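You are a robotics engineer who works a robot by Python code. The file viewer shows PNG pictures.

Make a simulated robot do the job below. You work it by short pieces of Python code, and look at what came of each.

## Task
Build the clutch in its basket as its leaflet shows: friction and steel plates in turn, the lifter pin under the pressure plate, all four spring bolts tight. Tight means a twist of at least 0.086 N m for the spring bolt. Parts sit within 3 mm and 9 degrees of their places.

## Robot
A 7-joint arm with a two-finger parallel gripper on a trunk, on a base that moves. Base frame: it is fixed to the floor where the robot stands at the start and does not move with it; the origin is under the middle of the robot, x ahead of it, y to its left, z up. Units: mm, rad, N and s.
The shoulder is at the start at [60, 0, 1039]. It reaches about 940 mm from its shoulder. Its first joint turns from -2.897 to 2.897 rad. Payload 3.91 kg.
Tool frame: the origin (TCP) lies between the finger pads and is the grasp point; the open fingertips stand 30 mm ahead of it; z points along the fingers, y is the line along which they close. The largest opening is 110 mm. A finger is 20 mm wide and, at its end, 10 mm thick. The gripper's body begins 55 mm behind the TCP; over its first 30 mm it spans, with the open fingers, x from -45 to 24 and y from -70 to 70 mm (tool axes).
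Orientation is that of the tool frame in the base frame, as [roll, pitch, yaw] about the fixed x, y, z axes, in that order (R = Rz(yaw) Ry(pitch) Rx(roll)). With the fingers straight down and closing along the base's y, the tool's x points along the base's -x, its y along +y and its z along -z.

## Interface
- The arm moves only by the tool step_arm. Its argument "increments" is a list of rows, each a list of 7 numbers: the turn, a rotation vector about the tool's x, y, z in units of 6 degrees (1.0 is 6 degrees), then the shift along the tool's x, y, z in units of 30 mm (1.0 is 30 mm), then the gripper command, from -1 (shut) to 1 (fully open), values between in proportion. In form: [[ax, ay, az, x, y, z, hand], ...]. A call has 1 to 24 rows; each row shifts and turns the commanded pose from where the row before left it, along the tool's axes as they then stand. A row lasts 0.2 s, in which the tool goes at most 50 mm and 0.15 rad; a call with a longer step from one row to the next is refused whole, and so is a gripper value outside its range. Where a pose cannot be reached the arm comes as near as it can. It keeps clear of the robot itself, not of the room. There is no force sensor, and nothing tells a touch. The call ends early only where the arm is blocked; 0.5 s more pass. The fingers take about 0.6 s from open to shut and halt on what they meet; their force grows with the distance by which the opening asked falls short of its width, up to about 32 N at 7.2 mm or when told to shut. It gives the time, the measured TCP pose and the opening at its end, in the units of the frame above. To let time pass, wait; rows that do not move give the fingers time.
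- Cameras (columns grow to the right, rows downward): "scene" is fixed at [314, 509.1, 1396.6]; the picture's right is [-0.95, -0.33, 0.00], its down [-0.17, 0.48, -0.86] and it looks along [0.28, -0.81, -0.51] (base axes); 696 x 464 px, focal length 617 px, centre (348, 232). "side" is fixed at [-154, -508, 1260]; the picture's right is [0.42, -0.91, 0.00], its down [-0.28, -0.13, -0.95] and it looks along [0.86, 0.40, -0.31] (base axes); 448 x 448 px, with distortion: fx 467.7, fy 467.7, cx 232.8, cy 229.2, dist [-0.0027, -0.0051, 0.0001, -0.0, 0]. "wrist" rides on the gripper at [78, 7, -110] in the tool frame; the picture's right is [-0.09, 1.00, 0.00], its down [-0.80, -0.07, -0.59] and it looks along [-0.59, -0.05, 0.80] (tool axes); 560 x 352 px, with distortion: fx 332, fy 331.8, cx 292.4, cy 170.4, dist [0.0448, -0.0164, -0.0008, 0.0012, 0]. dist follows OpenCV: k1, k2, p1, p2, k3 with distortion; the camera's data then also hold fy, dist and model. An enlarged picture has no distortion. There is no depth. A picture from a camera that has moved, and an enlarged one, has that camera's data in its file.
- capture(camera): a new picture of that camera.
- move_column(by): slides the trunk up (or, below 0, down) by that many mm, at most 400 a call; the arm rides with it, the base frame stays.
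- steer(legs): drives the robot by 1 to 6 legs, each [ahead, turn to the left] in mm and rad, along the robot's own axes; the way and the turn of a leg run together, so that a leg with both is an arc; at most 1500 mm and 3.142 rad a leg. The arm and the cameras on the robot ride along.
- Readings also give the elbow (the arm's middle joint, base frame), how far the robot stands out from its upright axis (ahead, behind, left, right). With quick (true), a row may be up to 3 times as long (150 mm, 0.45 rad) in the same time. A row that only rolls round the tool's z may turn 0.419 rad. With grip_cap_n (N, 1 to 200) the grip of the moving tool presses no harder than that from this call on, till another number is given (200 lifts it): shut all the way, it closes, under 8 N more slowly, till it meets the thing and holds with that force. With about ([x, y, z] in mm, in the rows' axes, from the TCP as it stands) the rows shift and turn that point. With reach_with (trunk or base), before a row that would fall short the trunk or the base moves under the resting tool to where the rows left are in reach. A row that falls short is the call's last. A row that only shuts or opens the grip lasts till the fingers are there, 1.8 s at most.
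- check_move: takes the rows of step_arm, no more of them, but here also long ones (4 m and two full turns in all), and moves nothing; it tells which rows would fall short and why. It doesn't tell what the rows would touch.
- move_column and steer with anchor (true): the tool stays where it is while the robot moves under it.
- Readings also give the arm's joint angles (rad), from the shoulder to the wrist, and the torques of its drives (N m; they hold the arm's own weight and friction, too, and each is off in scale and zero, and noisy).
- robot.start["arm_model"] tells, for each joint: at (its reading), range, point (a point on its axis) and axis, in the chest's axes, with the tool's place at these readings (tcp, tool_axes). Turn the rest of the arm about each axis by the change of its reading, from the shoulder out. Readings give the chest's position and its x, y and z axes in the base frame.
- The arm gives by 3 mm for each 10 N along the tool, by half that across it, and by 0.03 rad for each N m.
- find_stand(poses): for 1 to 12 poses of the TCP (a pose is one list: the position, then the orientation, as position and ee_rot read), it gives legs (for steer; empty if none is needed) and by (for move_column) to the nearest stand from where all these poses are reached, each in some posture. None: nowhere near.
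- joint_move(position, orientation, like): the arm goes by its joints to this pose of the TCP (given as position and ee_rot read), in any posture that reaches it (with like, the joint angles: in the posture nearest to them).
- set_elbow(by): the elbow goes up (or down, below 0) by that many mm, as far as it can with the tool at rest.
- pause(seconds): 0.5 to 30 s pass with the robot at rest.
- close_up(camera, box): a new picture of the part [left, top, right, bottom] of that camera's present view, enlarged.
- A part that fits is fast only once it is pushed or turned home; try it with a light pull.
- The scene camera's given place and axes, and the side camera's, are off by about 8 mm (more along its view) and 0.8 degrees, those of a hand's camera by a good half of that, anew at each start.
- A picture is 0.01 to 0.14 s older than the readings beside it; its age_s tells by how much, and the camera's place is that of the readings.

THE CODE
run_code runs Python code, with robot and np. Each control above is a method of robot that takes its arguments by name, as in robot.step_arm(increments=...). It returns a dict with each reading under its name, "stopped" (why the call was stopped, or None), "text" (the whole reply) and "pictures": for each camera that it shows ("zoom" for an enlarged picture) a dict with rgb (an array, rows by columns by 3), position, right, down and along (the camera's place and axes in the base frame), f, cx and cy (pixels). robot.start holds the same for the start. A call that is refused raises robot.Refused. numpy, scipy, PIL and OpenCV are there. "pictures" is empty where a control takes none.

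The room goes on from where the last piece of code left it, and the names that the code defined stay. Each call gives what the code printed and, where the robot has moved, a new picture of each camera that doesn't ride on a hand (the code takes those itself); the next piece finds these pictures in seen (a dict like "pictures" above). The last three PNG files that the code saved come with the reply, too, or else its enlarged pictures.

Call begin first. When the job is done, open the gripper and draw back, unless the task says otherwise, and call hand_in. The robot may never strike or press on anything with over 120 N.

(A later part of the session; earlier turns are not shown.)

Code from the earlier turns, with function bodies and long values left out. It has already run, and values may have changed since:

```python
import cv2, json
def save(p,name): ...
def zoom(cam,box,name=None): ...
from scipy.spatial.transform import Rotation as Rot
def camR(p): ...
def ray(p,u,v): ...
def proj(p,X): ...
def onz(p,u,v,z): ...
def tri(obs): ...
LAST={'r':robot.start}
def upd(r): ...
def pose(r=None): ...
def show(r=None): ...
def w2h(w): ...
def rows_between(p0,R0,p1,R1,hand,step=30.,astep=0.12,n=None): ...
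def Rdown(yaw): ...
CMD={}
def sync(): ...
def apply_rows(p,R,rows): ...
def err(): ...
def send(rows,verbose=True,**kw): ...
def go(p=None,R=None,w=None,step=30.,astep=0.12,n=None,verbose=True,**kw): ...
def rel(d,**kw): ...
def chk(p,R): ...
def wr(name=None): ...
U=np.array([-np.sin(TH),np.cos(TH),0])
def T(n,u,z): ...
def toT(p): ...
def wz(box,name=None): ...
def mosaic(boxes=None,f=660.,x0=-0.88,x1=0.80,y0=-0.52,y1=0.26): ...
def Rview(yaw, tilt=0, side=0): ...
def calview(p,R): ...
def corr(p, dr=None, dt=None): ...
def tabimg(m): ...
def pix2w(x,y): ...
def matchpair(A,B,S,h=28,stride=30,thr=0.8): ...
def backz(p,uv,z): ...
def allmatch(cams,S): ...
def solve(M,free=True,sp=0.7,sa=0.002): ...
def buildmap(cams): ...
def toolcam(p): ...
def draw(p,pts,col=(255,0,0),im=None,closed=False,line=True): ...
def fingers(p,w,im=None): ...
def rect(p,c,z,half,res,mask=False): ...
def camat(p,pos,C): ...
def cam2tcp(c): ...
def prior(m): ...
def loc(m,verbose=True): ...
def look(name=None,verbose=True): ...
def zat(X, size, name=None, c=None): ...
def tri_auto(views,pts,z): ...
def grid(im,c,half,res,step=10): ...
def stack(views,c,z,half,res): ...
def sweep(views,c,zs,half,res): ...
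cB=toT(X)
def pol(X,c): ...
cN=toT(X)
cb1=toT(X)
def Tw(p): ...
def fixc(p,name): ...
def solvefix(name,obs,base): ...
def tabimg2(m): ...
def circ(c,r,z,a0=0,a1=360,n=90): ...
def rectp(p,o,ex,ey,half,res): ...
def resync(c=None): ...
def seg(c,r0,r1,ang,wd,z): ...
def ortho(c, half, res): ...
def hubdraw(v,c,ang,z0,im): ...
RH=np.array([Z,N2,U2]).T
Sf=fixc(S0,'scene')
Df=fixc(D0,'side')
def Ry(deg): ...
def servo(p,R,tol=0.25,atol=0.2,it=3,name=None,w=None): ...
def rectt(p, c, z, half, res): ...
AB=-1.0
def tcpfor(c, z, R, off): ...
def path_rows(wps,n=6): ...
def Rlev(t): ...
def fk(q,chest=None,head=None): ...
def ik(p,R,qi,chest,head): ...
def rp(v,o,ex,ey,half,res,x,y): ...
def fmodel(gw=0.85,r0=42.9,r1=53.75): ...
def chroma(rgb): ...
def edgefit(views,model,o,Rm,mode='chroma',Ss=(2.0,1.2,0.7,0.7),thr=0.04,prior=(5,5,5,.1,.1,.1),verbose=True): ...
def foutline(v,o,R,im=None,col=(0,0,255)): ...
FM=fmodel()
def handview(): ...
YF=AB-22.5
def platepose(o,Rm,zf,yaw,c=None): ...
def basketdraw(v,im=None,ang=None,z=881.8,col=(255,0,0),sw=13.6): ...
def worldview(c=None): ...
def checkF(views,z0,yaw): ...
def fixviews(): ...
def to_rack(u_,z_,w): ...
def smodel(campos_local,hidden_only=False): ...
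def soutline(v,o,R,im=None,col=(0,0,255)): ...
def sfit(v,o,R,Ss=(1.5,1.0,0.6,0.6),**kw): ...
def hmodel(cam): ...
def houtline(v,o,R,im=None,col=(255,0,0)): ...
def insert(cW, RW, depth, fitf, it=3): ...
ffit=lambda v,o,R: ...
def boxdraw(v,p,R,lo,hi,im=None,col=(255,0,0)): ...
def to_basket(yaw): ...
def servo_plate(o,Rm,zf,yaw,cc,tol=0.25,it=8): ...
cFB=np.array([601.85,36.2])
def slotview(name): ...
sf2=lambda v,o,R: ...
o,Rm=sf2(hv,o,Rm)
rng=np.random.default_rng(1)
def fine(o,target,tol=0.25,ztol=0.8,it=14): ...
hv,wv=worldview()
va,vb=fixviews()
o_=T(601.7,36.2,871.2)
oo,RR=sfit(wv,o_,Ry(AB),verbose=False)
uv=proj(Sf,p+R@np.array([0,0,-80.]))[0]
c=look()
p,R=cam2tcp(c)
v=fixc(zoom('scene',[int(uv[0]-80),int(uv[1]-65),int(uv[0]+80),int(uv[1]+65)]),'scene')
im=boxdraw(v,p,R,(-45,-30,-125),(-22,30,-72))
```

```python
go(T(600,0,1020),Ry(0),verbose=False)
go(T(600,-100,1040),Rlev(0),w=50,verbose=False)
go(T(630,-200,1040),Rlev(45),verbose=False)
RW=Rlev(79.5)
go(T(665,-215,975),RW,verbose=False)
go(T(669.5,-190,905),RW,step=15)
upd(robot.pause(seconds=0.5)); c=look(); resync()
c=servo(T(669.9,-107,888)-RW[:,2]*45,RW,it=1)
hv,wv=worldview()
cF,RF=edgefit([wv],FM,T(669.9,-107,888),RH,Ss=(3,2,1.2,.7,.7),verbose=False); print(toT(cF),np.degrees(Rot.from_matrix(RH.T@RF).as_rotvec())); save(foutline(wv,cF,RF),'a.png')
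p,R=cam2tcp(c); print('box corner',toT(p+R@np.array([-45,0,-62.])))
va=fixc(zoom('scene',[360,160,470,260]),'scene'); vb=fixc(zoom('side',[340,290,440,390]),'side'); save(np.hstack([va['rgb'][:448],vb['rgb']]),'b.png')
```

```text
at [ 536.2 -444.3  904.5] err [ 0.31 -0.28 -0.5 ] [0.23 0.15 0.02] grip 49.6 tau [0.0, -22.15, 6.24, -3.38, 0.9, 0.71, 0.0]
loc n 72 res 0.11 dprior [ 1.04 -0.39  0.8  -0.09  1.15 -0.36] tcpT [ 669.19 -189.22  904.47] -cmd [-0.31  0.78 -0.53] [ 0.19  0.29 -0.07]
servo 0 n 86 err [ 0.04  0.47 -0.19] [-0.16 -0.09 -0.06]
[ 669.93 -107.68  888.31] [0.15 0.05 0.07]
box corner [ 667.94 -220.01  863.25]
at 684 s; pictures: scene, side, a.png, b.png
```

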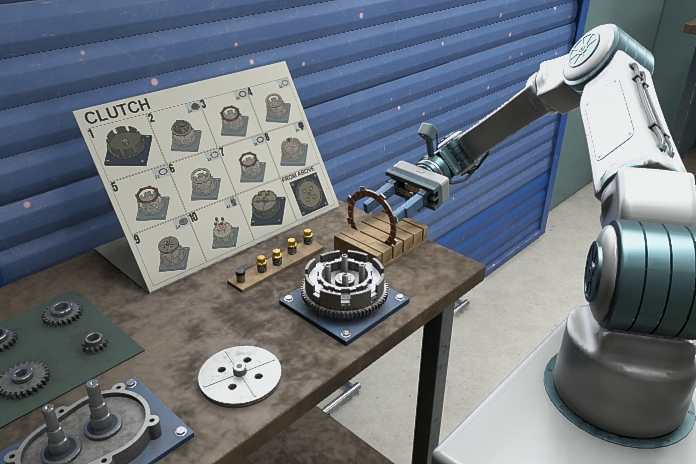

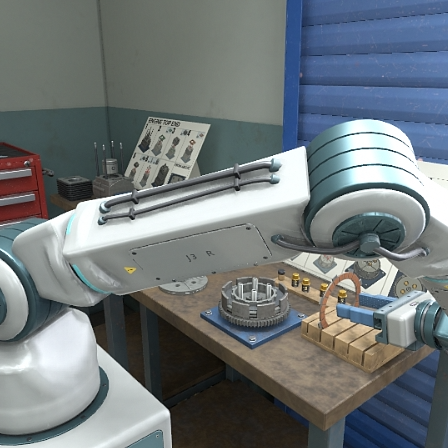

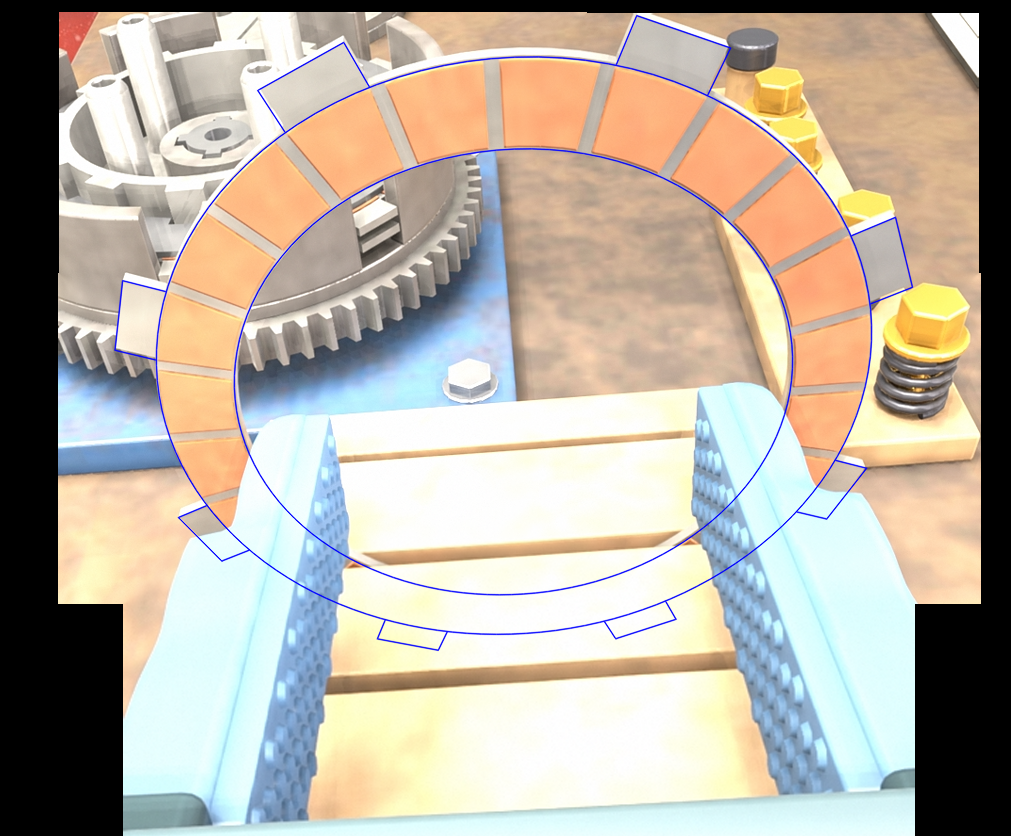

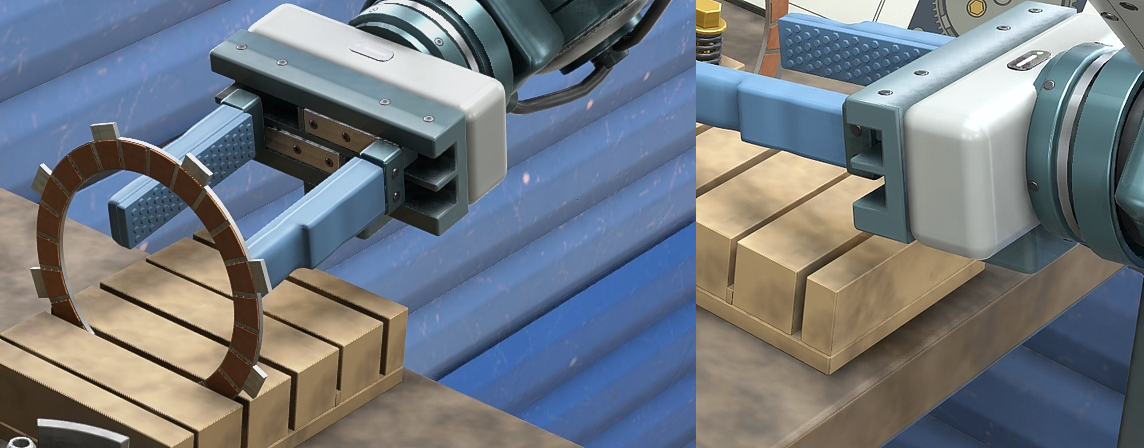

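```python
def insert2(cW,RP,RW,otar,fitf,it=3):
    otar=np.array(otar,float); go(cW-RW@otar,RW,step=6,verbose=False); o=otar.copy(); Rm=RW.T@RP
    for k in range(it):
        upd(robot.pause(seconds=0.5)); hv=handview(); o,Rm=fitf(hv,o,Rm); d=o-otar
        if np.abs(d).max()<0.6 or k==it-1: break
        go(CMD['p']+CMD['R']@d*0.7,verbose=False)
    return hv,o,Rm
hv,o,Rm=insert2(cF,RH,RW,(0,0,22.2),ffit)
go(w=58,n=3); go(w=70,n=4); go(w=75,n=2)
hv=handview(); o,Rm=ffit(hv,o,Rm)
rel([0,0,10],step=4); rel([0,0,25],step=6); rel([0,0,15],step=10)
hv=handview(); o,Rm=ffit(hv,o,Rm); save(foutline(hv,o,Rm),'a.png')
va=fixc(zoom('scene',[345,140,455,240]),'scene'); save(va,'b.png')
```

```text
fit n 170 inl 149 med 0.052 o [-0.62  0.24 23.01] rot [ 0.14 10.92  0.11]
fit n 165 inl 154 med 0.060 o [-0.57  0.27 22.95] rot [ 0.2  10.82  0.12]
fit n 169 inl 150 med 0.055 o [ 0.25  0.22 21.36] rot [ 0.19 10.66  0.12]
at [ 561.  -389.4  891.6] err [-0.06 -1.4   0.26] [-0.05 -0.47 -0.1 ] grip 57.8 tau [-0.16, -20.91, 6.59, -3.06, 0.82, 0.86, 0.0]
at [ 561.  -389.5  891.6] err [-0.06 -1.5   0.26] [-0.08 -0.4   0.06] grip 66.2 tau [-0.34, -20.74, 6.57, -3.26, 0.79, 0.8, -0.02]
at [ 561.  -389.6  891.5] err [-0.06 -1.6   0.16] [ 0.07 -0.48 -0.17] grip 67.8 tau [-0.46, -20.57, 6.41, -3.18, 0.77, 0.77, -0.04]
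fit n 158 inl 143 med 0.048 o [ 0.51 -0.05 21.54] rot [ 0.19 10.56  0.38]
at [ 561.1 -390.4  902.3] err [ 0.04 -2.4   0.96] [ 0.07 -0.49 -0.11] grip 67.8 tau [-0.02, -20.66, 6.7, -3.06, 0.94, 0.9, 0.0]
at [ 559.6 -389.2  926.8] err [-1.46 -1.2   0.46] [ 0.07 -0.48 -0.05] grip 67.8 tau [0.09, -20.28, 6.72, -3.4, 0.96, 0.83, -0.01]
at [ 561.2 -389.9  942.9] err [ 0.14 -1.9   1.56] [-0.04 -0.45 -0.05] grip 67.8 tau [-0.67, -19.9, 6.7, -3.79, 0.93, 0.95, 0.04]
fit n 222 inl 199 med 0.049 o [ 0.51 -0.08 21.38] rot [ 0.27 10.31  0.44]
at 707 s; pictures: scene, side, a.png, b.png
```

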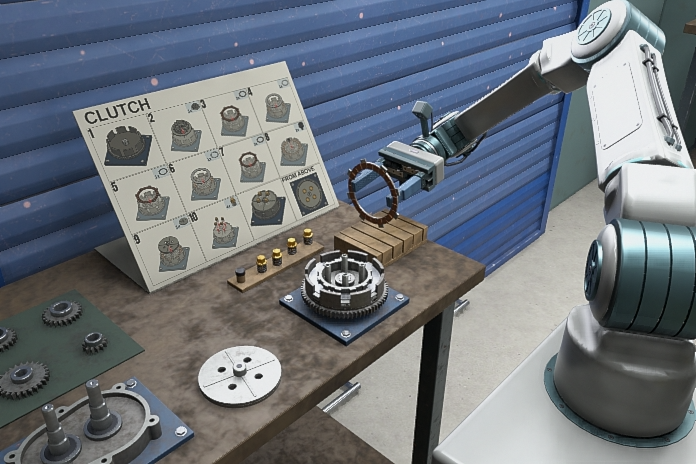

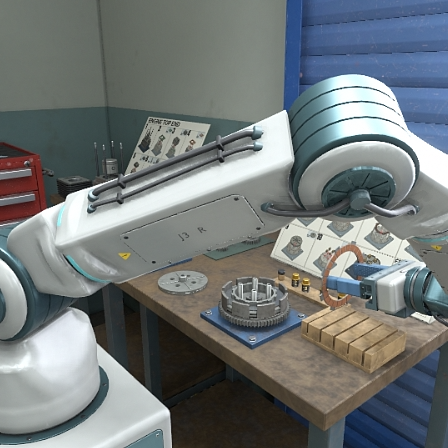

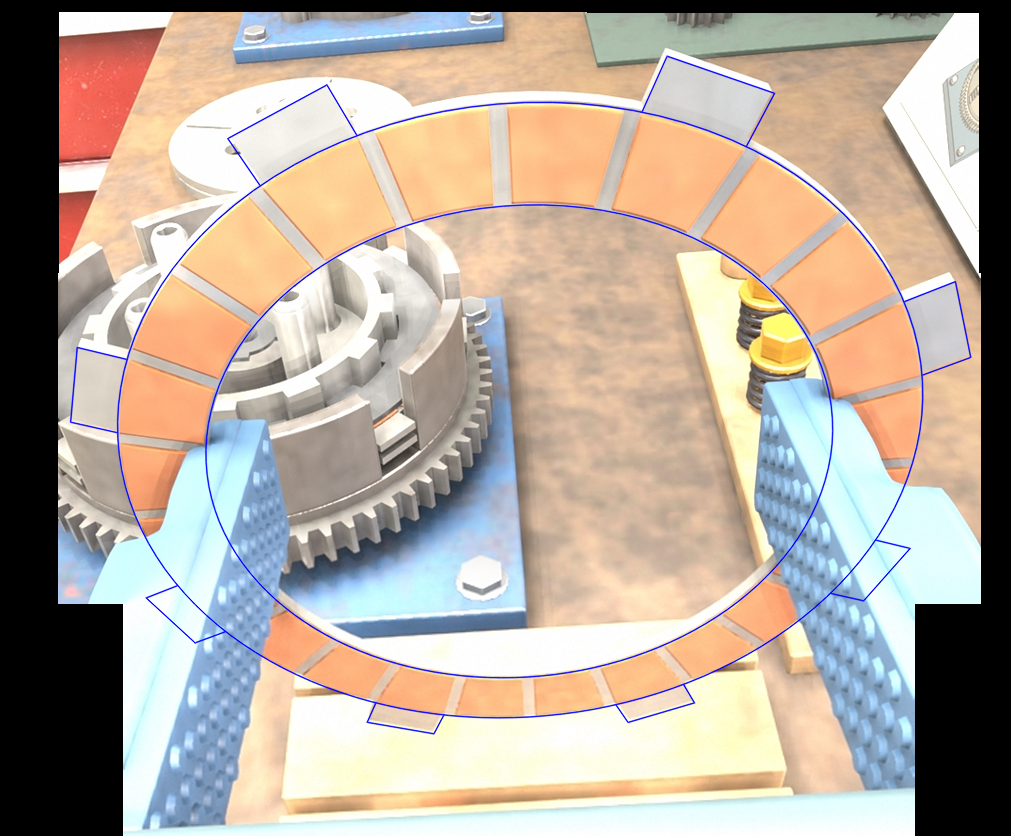

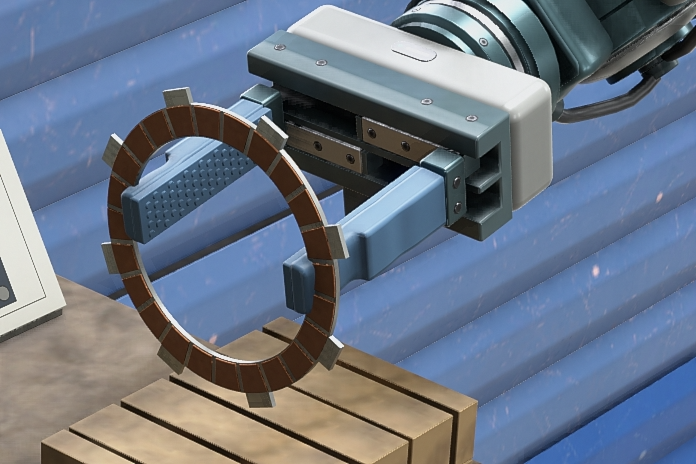

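```python
go(T(660,-140,1030),Rlev(70),step=15,astep=0.06,verbose=False)
go(T(630,-110,1035),Rlev(40),step=15,astep=0.06,verbose=False)
go(T(605,-50,1030),Rlev(0),step=20,astep=0.07,verbose=False)
go(*platepose(o,Rm,935,YF,cFB),step=20,astep=0.08)
upd(robot.pause(seconds=0.5)); c=look(); resync(); hv=handview(); o,Rm=ffit(hv,o,Rm)
drop=(np.array([10,0,30])-o)@Rm[:,2]; print(drop)
c=servo_plate(o,Rm,895,YF,cFB,tol=0.6,it=2)
c=servo_plate(o,Rm,878.3+drop,YF,cFB,it=2)
hv=handview(); o,Rm=ffit(hv,o,Rm)
c=fine(o,[601.9,36.2,878.3+drop],tol=0.28,it=10)
hv,wv=worldview(); o,Rm=ffit(hv,o,Rm); save(basketdraw(wv),'a.png')
p,R=cam2tcp(c); print('plate',toT(p+R@o),np.degrees(Rot.from_matrix(Ry(YF).T@R@Rm).as_rotvec()))
v=fixc(zoom('scene',[295,235,395,310]),'scene'); save(v,'b.png')
```

```text
at [ 561.5 -208.9  957.2] err [-1.5  -1.57  1.07] [-0.26  0.02  0.05] grip 67.8 tau [0.21, -10.15, 2.28, -5.61, 0.0, -0.07, -0.05]
loc n 116 res 0.05 dprior [ 0.79  1.53  0.53  0.47  0.07 -0.12] tcpT [599.02  35.28 956.76] -cmd [ 0.23 -2.21  0.63] [-0.16  0.06 -0.03]
fit n 225 inl 192 med 0.055 o [ 0.49 -0.08 21.51] rot [ 0.27 10.44  0.45]
10.074287593593144
plate err [-0.57 -0.31  0.62] [ 0.28 -0.11 -0.05] n 72
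plate err [-0.4  -0.25  0.51] [ 0.25 -0.11 -0.02] n 98
plate err [ 0.49  1.   -0.24] [-0.46 -0.09 -0.02] n 153
plate err [0.69 0.37 0.24] [ 0.24 -0.09 -0.04] n 117
fit n 218 inl 189 med 0.051 o [ 0.47 -0.07 21.53] rot [ 0.26 10.44  0.43]
err [0.66 0.37 0.23] 117
err [ 0.03 -0.28 -0.02] 97
err [ 0.   -0.32  0.04] 120
err [-0.65  0.47 -0.82] 88
err [ 0.69  0.49 -0.79] 93
err [-0.08 -0.19  0.05] 132
fit n 219 inl 188 med 0.053 o [ 0.47 -0.07 21.54] rot [ 0.27 10.45  0.43]
plate [601.83  36.01 888.41] [-0.27 -0.01  0.01]
at 776 s; pictures: scene, side, a.png, b.png
```

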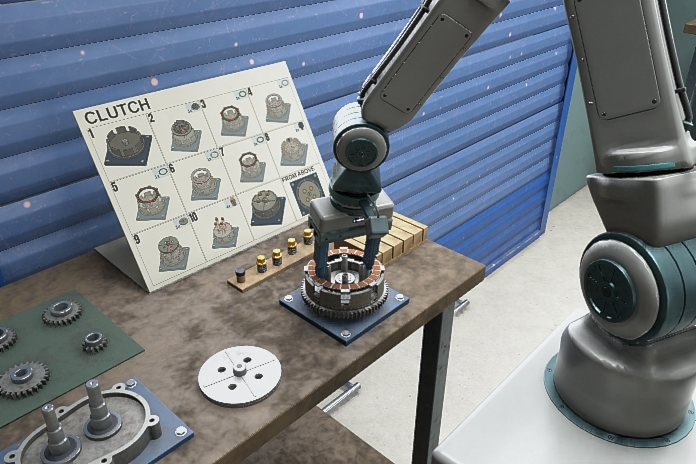

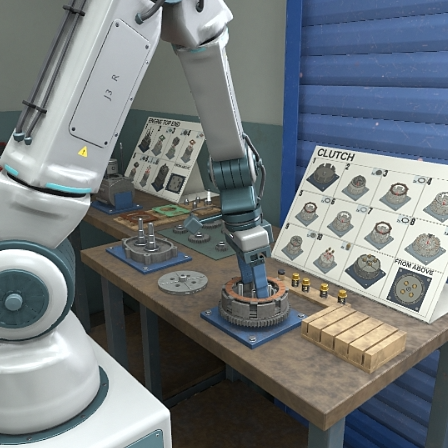

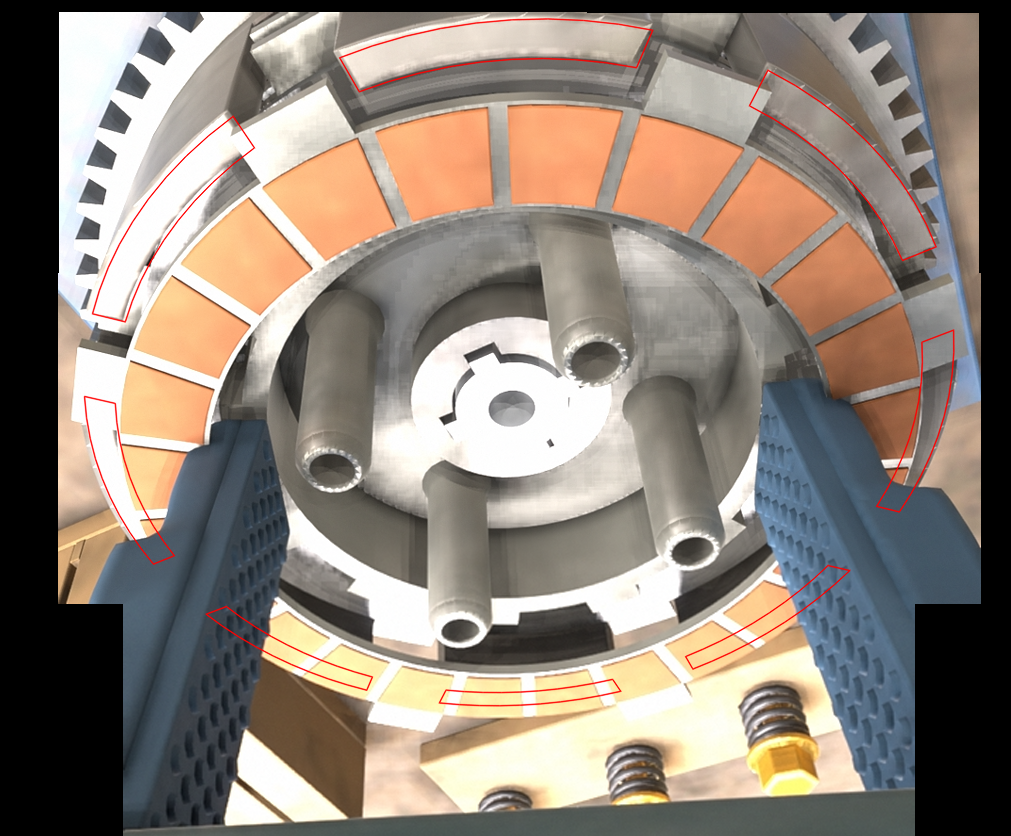

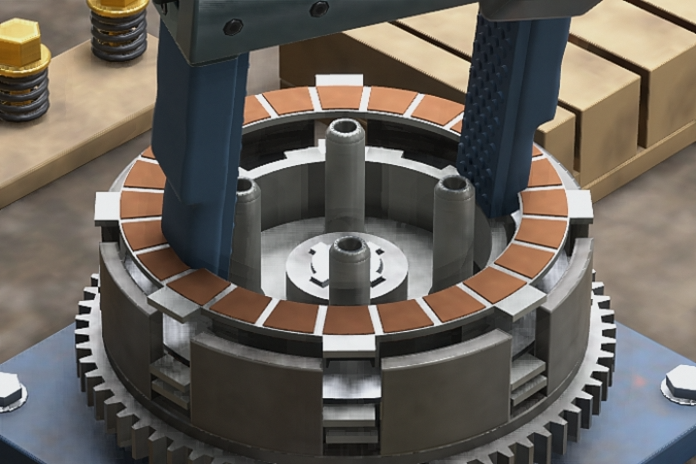

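```python
go(w=59.5,n=5)
rel([0,0,30],step=8); go(T(602,36,945),Ry(YF),verbose=False); upd(robot.pause(seconds=0.5)); c=look(); resync()
hv,wv=worldview(); va,vb=fixviews()
oo,RR=checkF([wv,va,vb],874.2,YF); save(foutline(wv,oo,RR),'a.png')
save(np.hstack([va['rgb'][:448],vb['rgb']]),'b.png')
```

```text
at [ 562.3 -206.9  909. ] err [-0.44  0.58 -0.68] [-0.12 -0.09 -0.01] grip 59.2 tau [-0.28, -11.54, 2.3, -4.58, -0.06, -0.1, 0.01]
at [ 562.4 -208.   939.4] err [-0.34 -0.52 -0.28] [ 0.   -0.13  0.01] grip 59.2 tau [-0.21, -10.3, 1.9, -4.82, -0.15, -0.22, 0.06]
loc n 228 res 0.06 dprior [ 0.62  0.62 -0.16  0.49 -0.11 -0.02] tcpT [601.09  35.55 945.87] -cmd [-0.91 -0.45  0.87] [-0.06 -0.15 -0.11]
plate top at [601.7   36.15 873.14] d [-0.27 -0.07] rot [-0.26 -0.75  0.01]
at 782 s; pictures: scene, side, a.png, b.png
```

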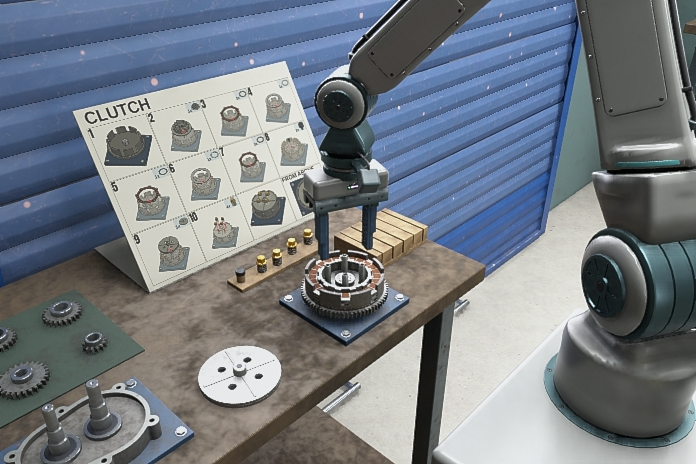

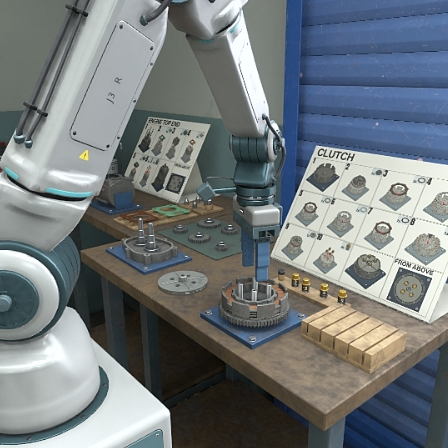

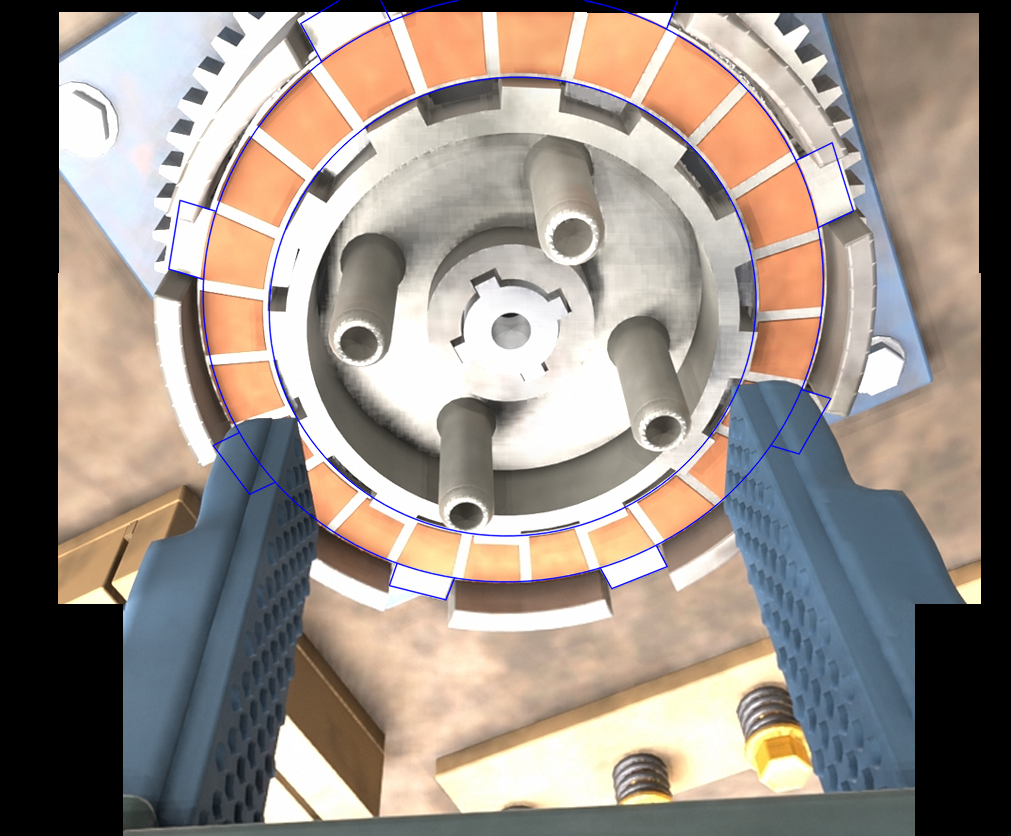

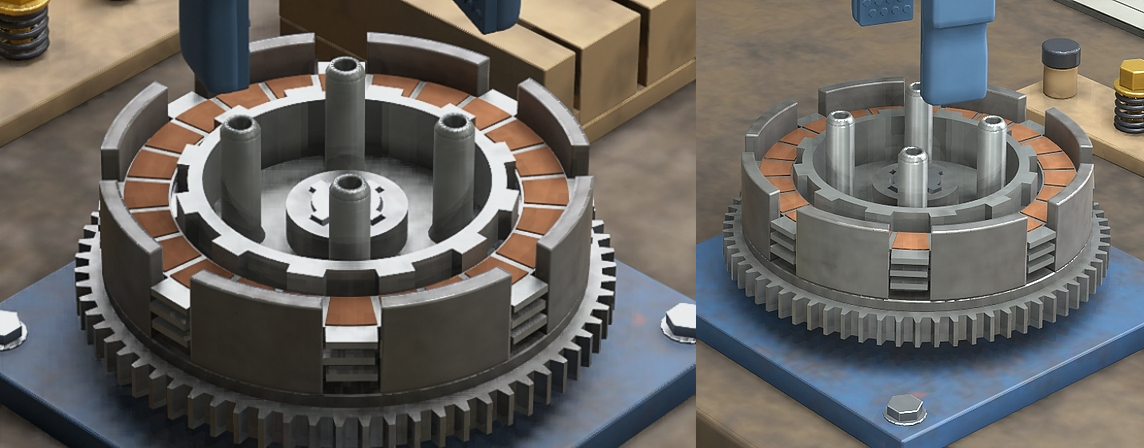

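```python
va=fixc(zoom('scene',[222,258,262,290]),'scene')
im=None
for z_,r_ in ((851.07,7.2),(850,8),(844,8),(829,6.5)): im=draw(va,circ(cN,r_,z_),im=im)
vb=fixc(zoom('scene',[245,245,290,280]),'scene'); im2=None
for z_,r_ in ((856,6.9),(848,6.9),(848,9),(846,9),(829,8)): im2=draw(vb,circ(cb1,r_,z_),im=im2)
save(np.hstack([im,im2]),'a.png')
go(T(640,80,960),Ry(AB),w=30,verbose=False)
c=servo(T(cN[0],cN[1],900),Ry(AB),it=1,name='b.png')
```

```text
servo 0 n 22 err [ 0.96  2.23 -2.21] [-0.18 -0.01  0.3 ]
at 785 s; pictures: scene, side, a.png, b.png
```

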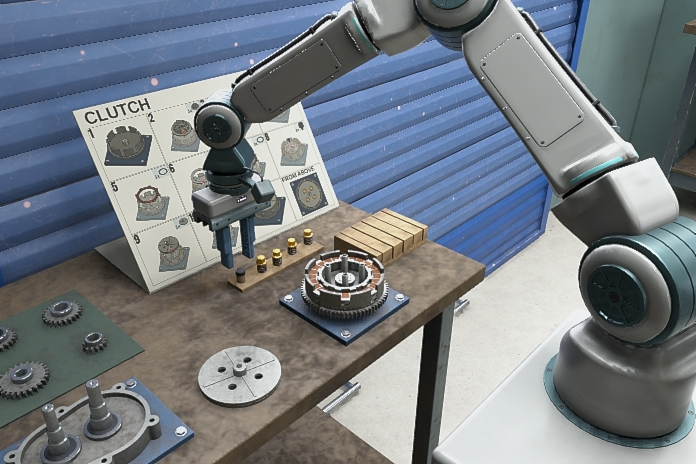

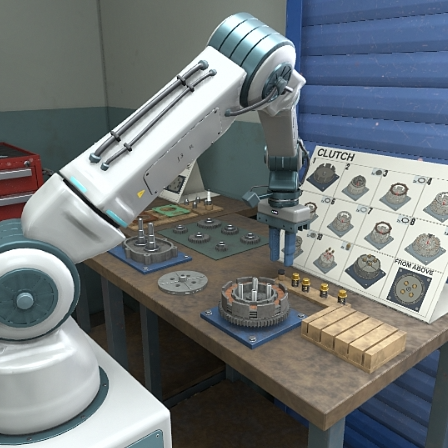

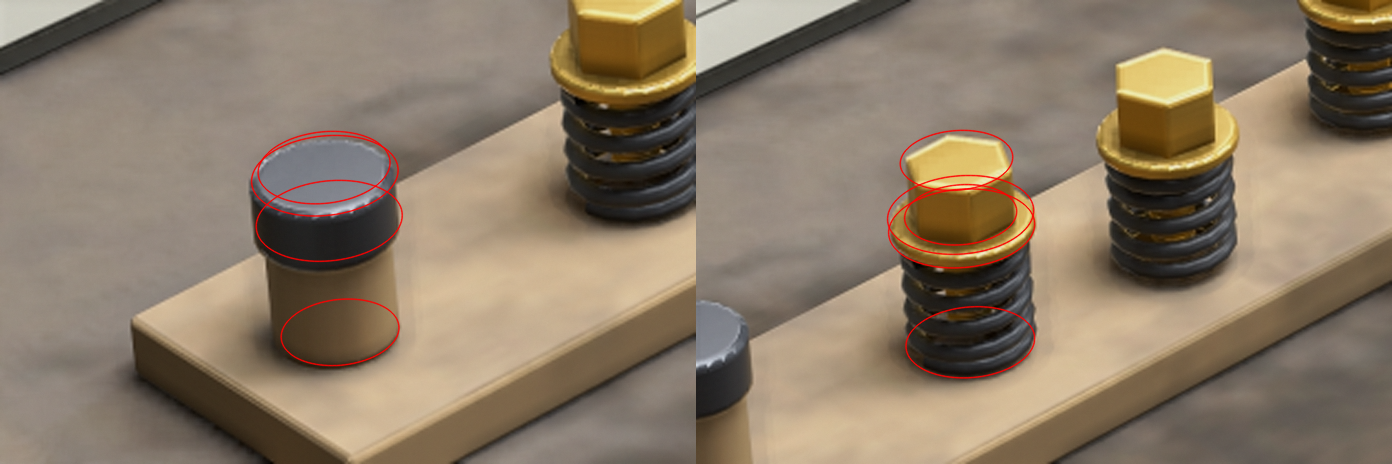

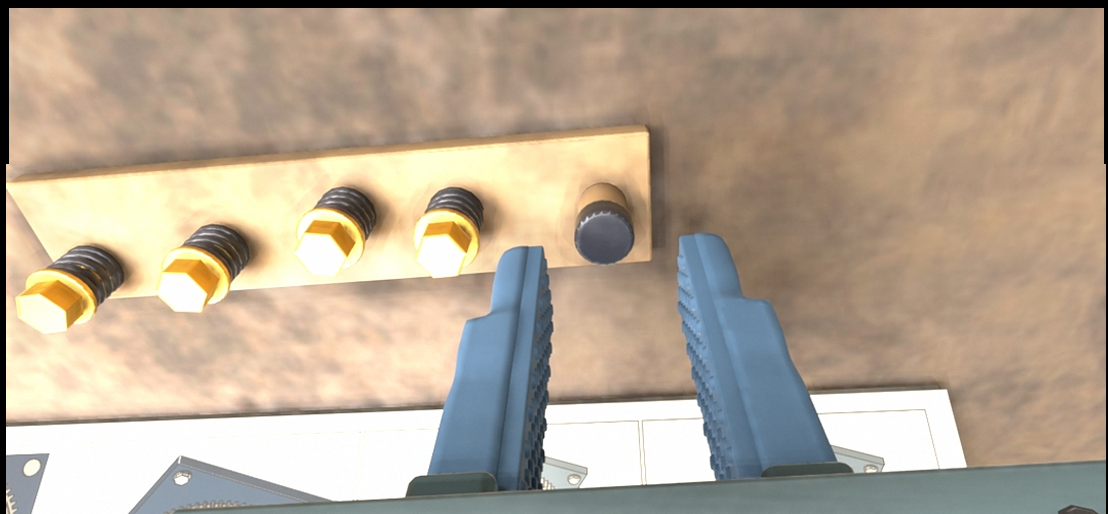

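```python
def cmodel(r,n=48,inward=False):
    a=np.linspace(0,2*np.pi,n,endpoint=False); E=np.c_[np.cos(a),np.sin(a),0*a]; return r*E,(-E if inward else E)
c=servo(T(cN[0],cN[1],873.5),Ry(AB),it=3,tol=0.45,atol=0.4,w=28)
p,R=cam2tcp(c); print(toT(p))
zq=wz([260,90,350,150]); save(grid(rectt(zq,(0,0),p[2]-851.07,16,0.05),0,16,0.05,4),'a.png')
```

```text
servo 0 n 30 err [0.73 0.22 0.39] [ 0.01  0.22 -0.13]
servo 1 n 33 err [-0.15 -0.65  0.06] [ 0.01  0.21 -0.13]
servo 2 n 31 err [-0.46 -0.52  0.03] [-0.05 -0.51 -0.13]
[757.15 112.78 873.53]
at 789 s; pictures: scene, side, a.png
```

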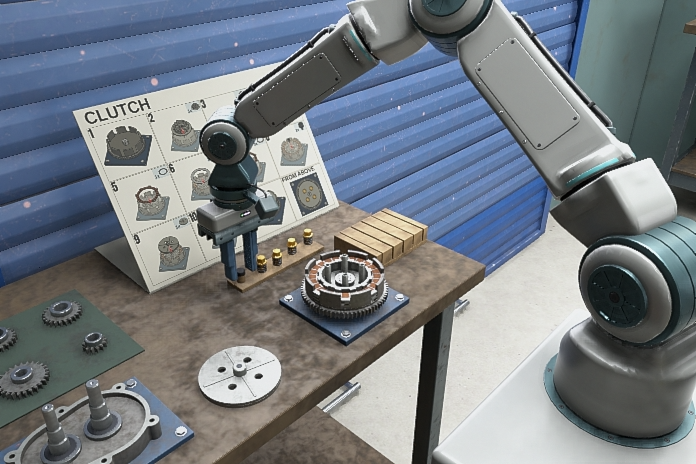

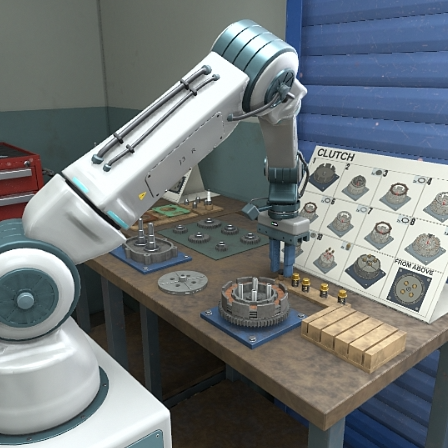

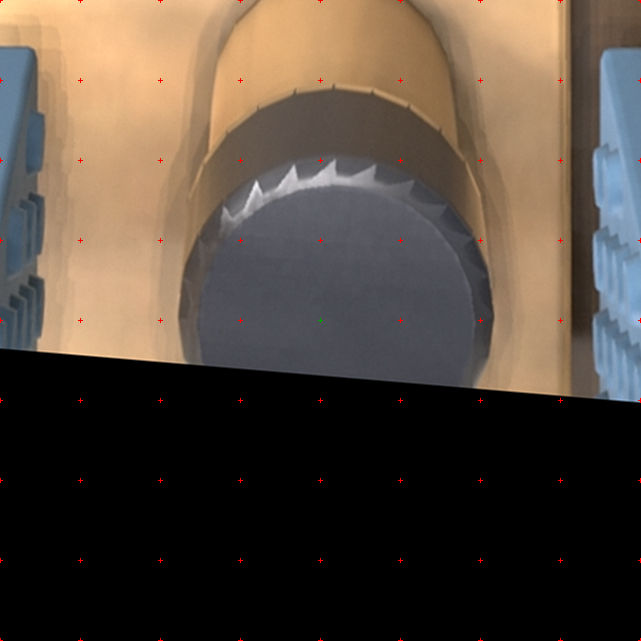

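```python
rel(U*0.7,verbose=False); upd(robot.pause(seconds=0.5)); c=look(); resync(); p,R=cam2tcp(c); zN=p[2]-851.07
go(w=19,n=2); go(w=5,n=5)
rel([0,0,8],step=3); rel([0,0,14],step=5); rel([0,0,50])
upd(robot.pause(seconds=0.5)); c=look(); resync(); p,R=cam2tcp(c)
zq=wz([255,105,355,167]); save(grid(rectt(zq,(0,0),zN,16,0.05),0,16,0.05,4),'a.png'); print(zN)
def zfix(cam,X,half):
    base=Sf if cam=='scene' else Df; uv=proj(base,X)[0]; H_,W_=base['rgb'].shape[:2]; a=W_/H_
    return fixc(zoom(cam,[int(max(0,uv[0]-half*a)),int(max(0,uv[1]-half)),int(min(W_,uv[0]+half*a)),int(min(H_,uv[1]+half))]),cam)
X=p+R@np.array([0,0,30.]); va=zfix('scene',X,25); vb=zfix('side',X,25)
def tcirc(p,R,c_,r,z): a=np.radians(np.arange(0,361,10)); return np.c_[c_[0]+r*np.cos(a),c_[1]+r*np.sin(a),z+0*a]@R.T+p
ims=[]
for v in (va,vb):
    im=draw(v,tcirc(p,R,(0,0),8,zN+8)); im=draw(v,tcirc(p,R,(0,0),3,zN+20),im=im); ims.append(im[:448])
save(np.hstack(ims),'b.png')
```

```text
loc n 34 res 0.09 dprior [-1.24 -0.25 -0.12  0.32 -1.2  -0.14] tcpT [756.58 113.64 873.4 ] -cmd [-0.57  0.15 -0.13] [-0.06  0.03 -0.04]
at [ 738.5 -200.6  873.3] err [ 0.4   0.74 -0.1 ] [ 0.07  0.   -0.04] grip 19.2 tau [-0.3, -19.43, 5.32, -5.07, 0.03, 0.01, -0.05]
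at [ 738.6 -200.5  873.3] err [ 0.5   0.84 -0.1 ] [ 0.07  0.   -0.04] grip 14.8 tau [-0.39, -19.81, 5.54, -4.89, 0.0, -0.04, -0.02]
at [ 737.4 -201.4  882.1] err [-0.7  -0.06  0.7 ] [ 0.11  0.11 -0.04] grip 14.8 tau [0.09, -19.42, 5.92, -5.48, 0.01, 0.04, -0.04]
at [ 738.6 -203.4  896.1] err [ 0.5  -2.06  0.7 ] [ 0.07  0.   -0.04] grip 14.8 tau [-0.67, -19.39, 5.8, -5.44, 0.08, 0.09, -0.04]
at [ 736.5 -202.3  947.6] err [-1.6  -0.96  2.2 ] [ 0.07  0.   -0.04] grip 14.8 tau [-0.84, -18.49, 5.16, -5.95, -0.03, 0.1, -0.02]
loc n 16 res 0.06 dprior [ 0.68  0.21  0.24 -0.27  0.25 -0.01] tcpT [755.23 112.63 947.47] -cmd [-1.35 -1.    2.06] [0.06 0.04 0.04]
22.33496890569222
at 795 s; pictures: scene, side, a.png, b.png
```

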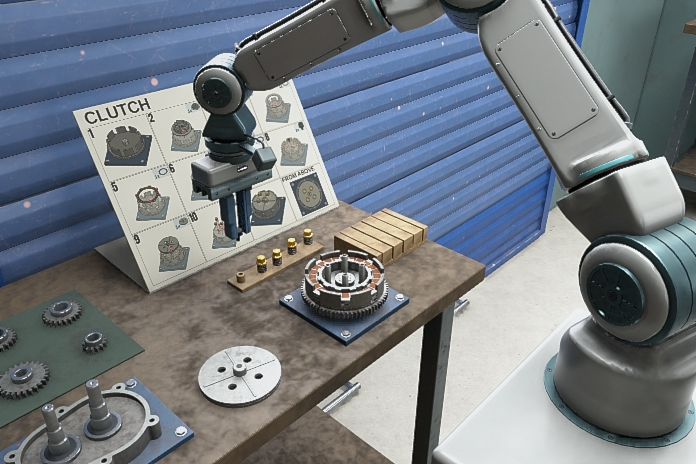

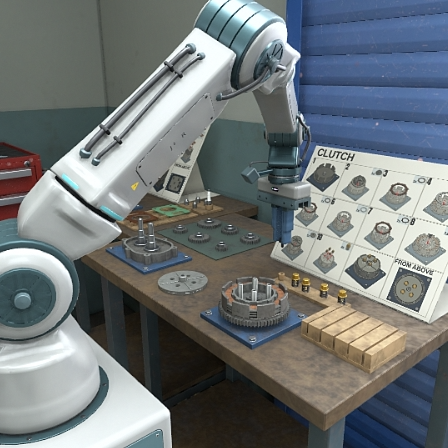

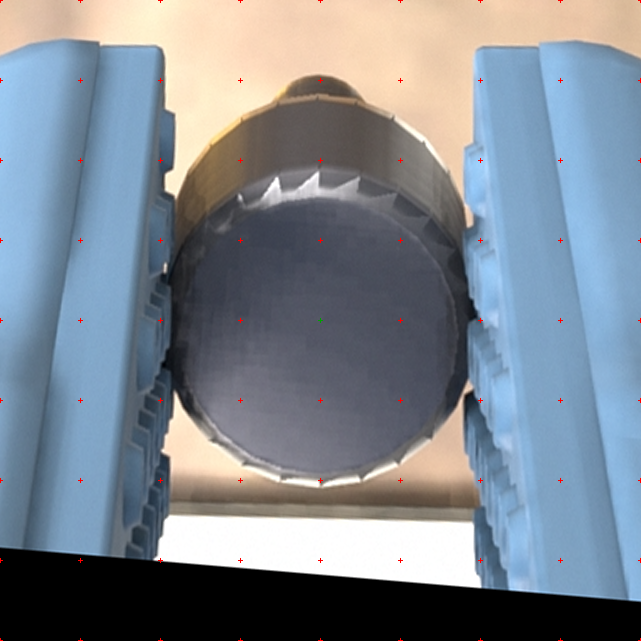

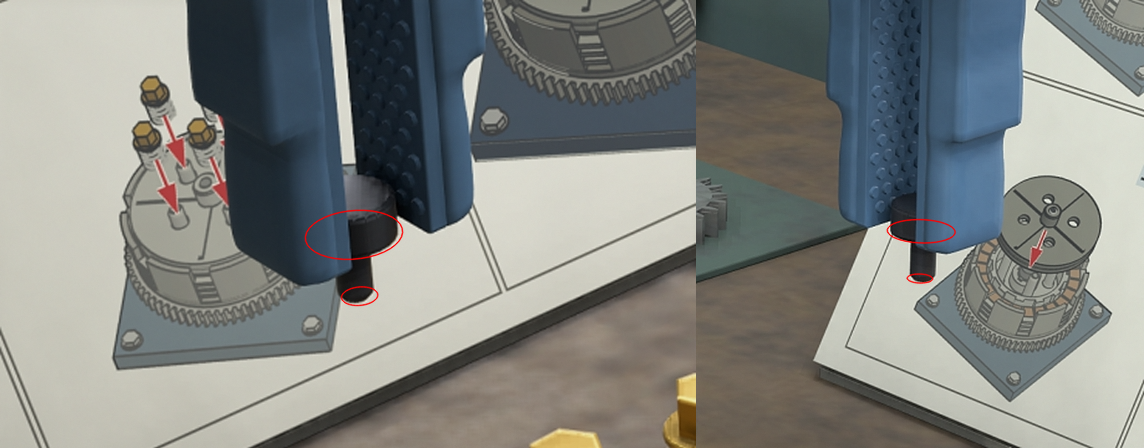

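```python
oN=np.array([-0.85,0.05,42.3])
go(tcpfor(cB,905,Ry(AB),oN),Ry(AB),step=25,verbose=False)
c=servo_plate(oN,np.eye(3),880,AB,cB,tol=0.6,it=2)
c=servo_plate(oN,np.eye(3),873,AB,cB,it=2)
c=fine(oN,[cB[0],cB[1],872.8],tol=0.3)
z=zat(T(cB[0],cB[1],874),30); im=draw(z,circ(cB,3.5,871)); p,R=cam2tcp(c); im=draw(z,tcirc(p,R,oN,3,41.5),(0,0,255),im); save(cv2.resize(im,None,fx=2,fy=2),'a.png')
save(zfix('scene',T(cB[0],cB[1],878),22),'b.png')
```

```text
plate err [ 1.52 -0.2  -1.23] [0.02 0.13 0.45] n 151
plate err [ 0.16 -0.08 -0.33] [-0.01  0.11 -0.06] n 141
plate err [ 0.27  0.01 -0.64] [-0.01  0.11 -0.07] n 139
plate err [0.34 0.12 0.23] [-0.02  0.1  -0.07] n 140
err [0.34 0.12 0.43] 140
err [ 0.33  0.17 -0.7 ] 139
err [0.36 0.26 0.51] 140
err [-0.31 -0.36  0.38] 138
err [-0.35 -0.35 -0.79] 126
err [0.5  0.34 0.14] 155
err [-0.8  0.4  0. ] 171
err [-0.07 -0.3  -0.1 ] 137
err [-0.07 -0.3  -0.1 ] 135
err [-0.06 -0.27 -0.12] 139
at 810 s; pictures: scene, side, a.png, b.png
```

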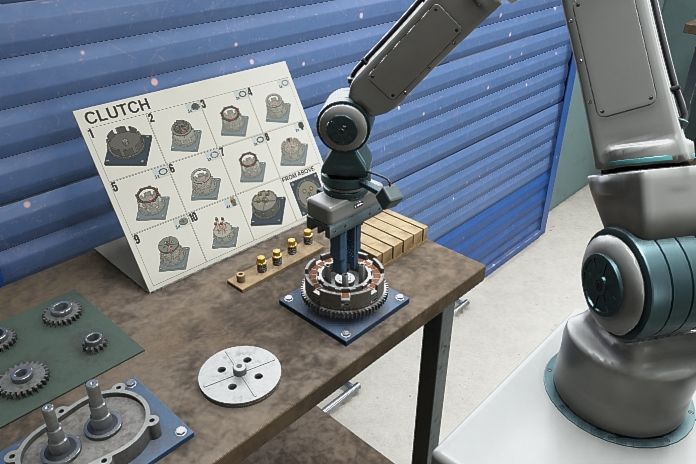

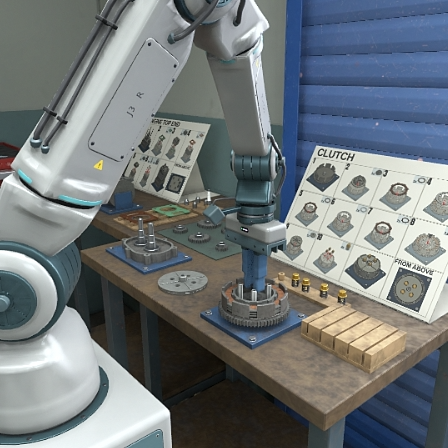

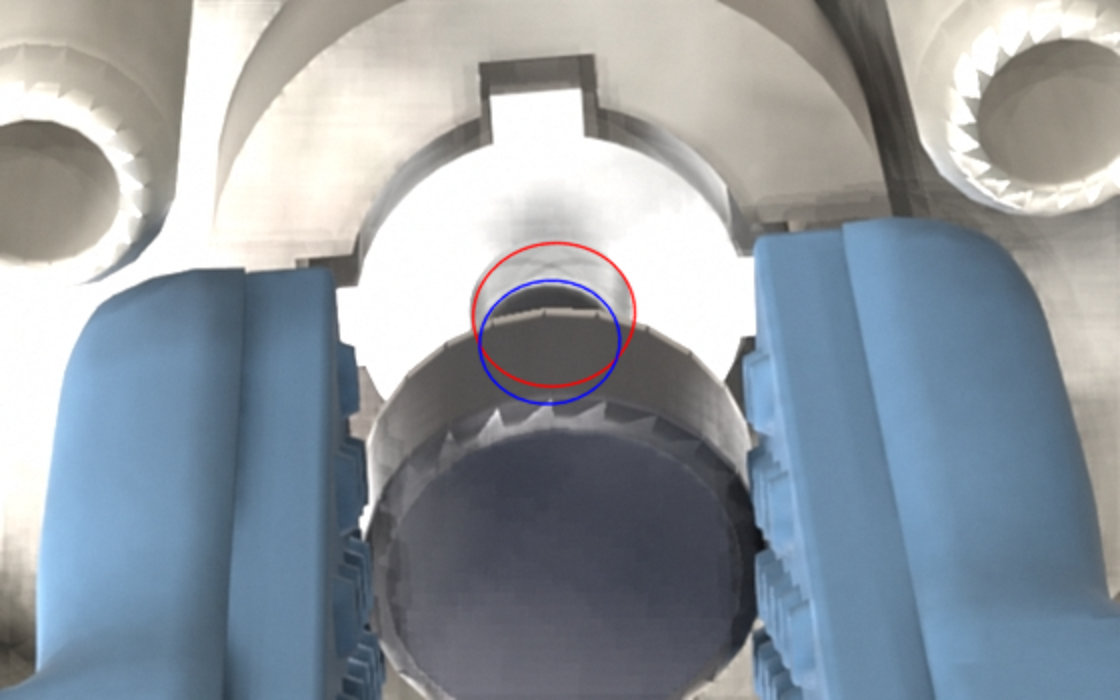

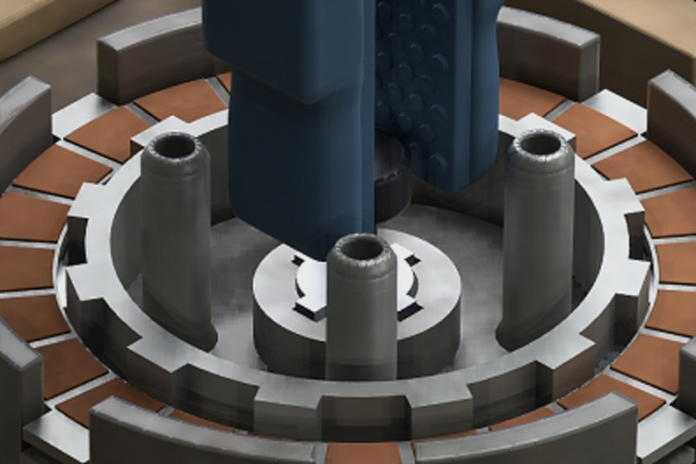

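```python
rel([0,0,-5],step=1.7); c=look(); p,R=cam2tcp(c); print('tip',toT(p+R@oN))
zq=wz([255,105,355,167]); a=grid(rectt(zq,(0,0),zN,16,0.05),0,16,0.05,4)
save(a,'a.png')
```

```text
at [ 564.7 -210.1  910.3] err [ 0.18 -0.36  0.32] [-0.06 -0.05 -0.04] grip 14.8 tau [-0.83, -12.14, 3.52, -4.88, 0.0, 0.03, -0.07]
loc n 181 res 0.05 dprior [ 0.64  1.01  0.28 -0.31  0.58  0.13] tcpT [600.94  36.59 909.76] -cmd [-0.21  0.68 -0.23] [-0.    0.    0.01]
tip [601.69  36.62 867.45]
at 811 s; pictures: scene, side, a.png
```

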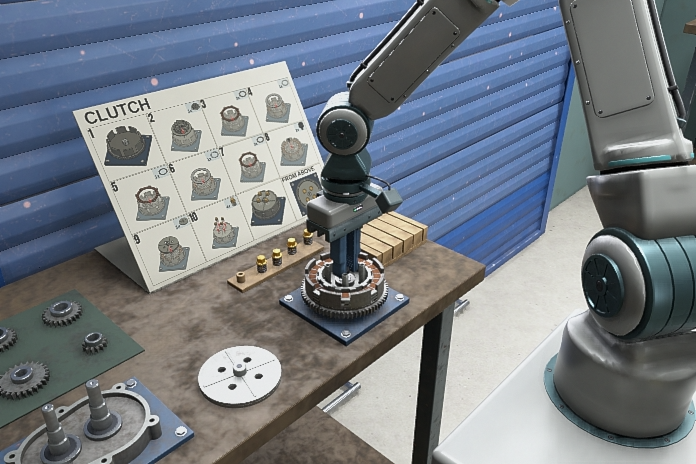

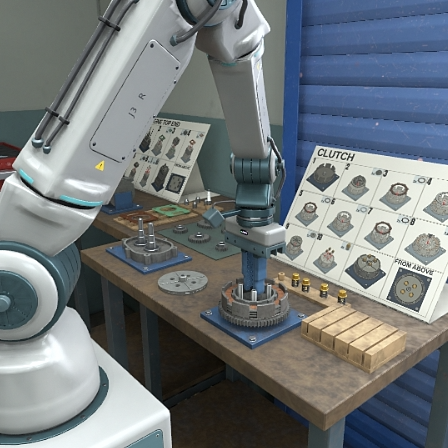

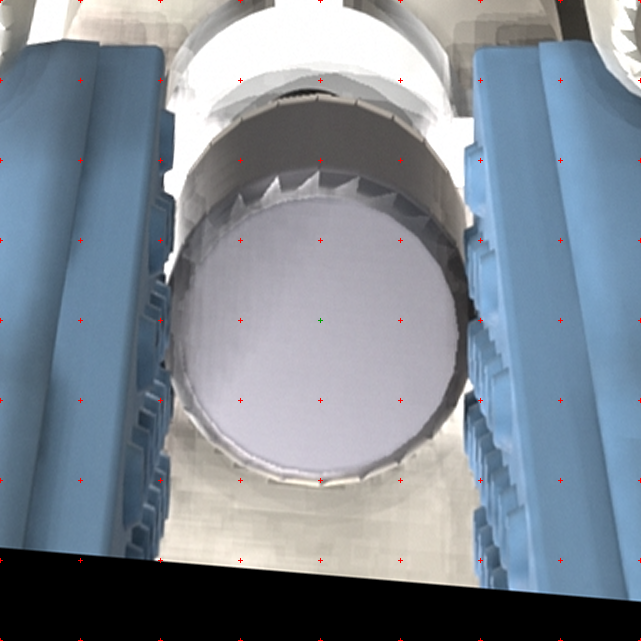

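```python
rel([0,0,-8.2],step=2); c=look(); p,R=cam2tcp(c); print('tip',toT(p+R@oN))
rel([0,0,-2.0],step=1); c=look(); p,R=cam2tcp(c); print('tip',toT(p+R@oN))
rel([0,0,1.0],verbose=False)
go(w=24,n=5); rel([0,0,30],step=8); go(T(602,36,950),w=40); upd(robot.pause(seconds=0.5)); c=look(); resync()
z=zat(T(cB[0],cB[1],878),40); va=zfix('scene',T(cB[0],cB[1],878),22); vb=zfix('side',T(cB[0],cB[1],878),25)
ims=[]
for v in (z,va,vb):
    im=draw(v,circ(cB,7,879)); ims.append(cv2.resize(im,(int(im.shape[1]*400/im.shape[0]),400)))
save(np.hstack(ims),'a.png')
```

```text
at [ 564.3 -208.6  900.3] err [-0.22  1.14 -1.48] [-0.16 -0.13 -0.04] grip 14.8 tau [0.11, -12.12, 3.93, -4.74, 0.22, -0.05, -0.03]
loc n 118 res 0.05 dprior [ 0.64  0.54  0.11  0.15 -0.02  0.52] tcpT [600.91  36.9  901.55] -cmd [-0.24  0.99 -0.23] [-0.13 -0.08 -0.03]
tip [601.72  36.84 859.25]
at [ 564.4 -208.6  899.8] err [-0.12  1.14  0.02] [-0.12 -0.03 -0.04] grip 14.8 tau [-1.28, -10.37, 3.5, -4.3, -0.04, -0.69, 0.01]
loc n 132 res 0.05 dprior [ 0.78 -0.    0.36  0.12 -0.1   0.5 ] tcpT [601.09  36.91 901.08] -cmd [-0.07  1.    1.29] [-0.12 -0.02 -0.03]
tip [601.85  36.86 858.78]
at [ 564.4 -208.6  899.8] err [-0.12  1.14 -0.98] [-0.06 -0.05 -0.04] grip 23.9 tau [-0.25, -12.7, 3.72, -4.45, 0.04, 0.05, 0.01]
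at [ 566.3 -208.1  930.7] err [ 1.78  1.64 -0.08] [-0.06 -0.05 -0.04] grip 23.9 tau [-0.72, -11.5, 3.41, -5.07, 0.01, 0.08, 0.03]
at [ 566.8 -209.2  949.3] err [ 1.47  0.8  -0.7 ] [-0.06 -0.05  0.08] grip 39.7 tau [-0.83, -10.69, 3.24, -5.33, 0.0, 0.08, 0.02]
loc n 191 res 0.06 dprior [0.39 0.54 0.53 0.49 0.06 0.42] tcpT [602.55  38.22 949.42] -cmd [ 0.55  2.22 -0.58] [-0.05 -0.05  0.01]
at 818 s; pictures: scene, side, a.png
```

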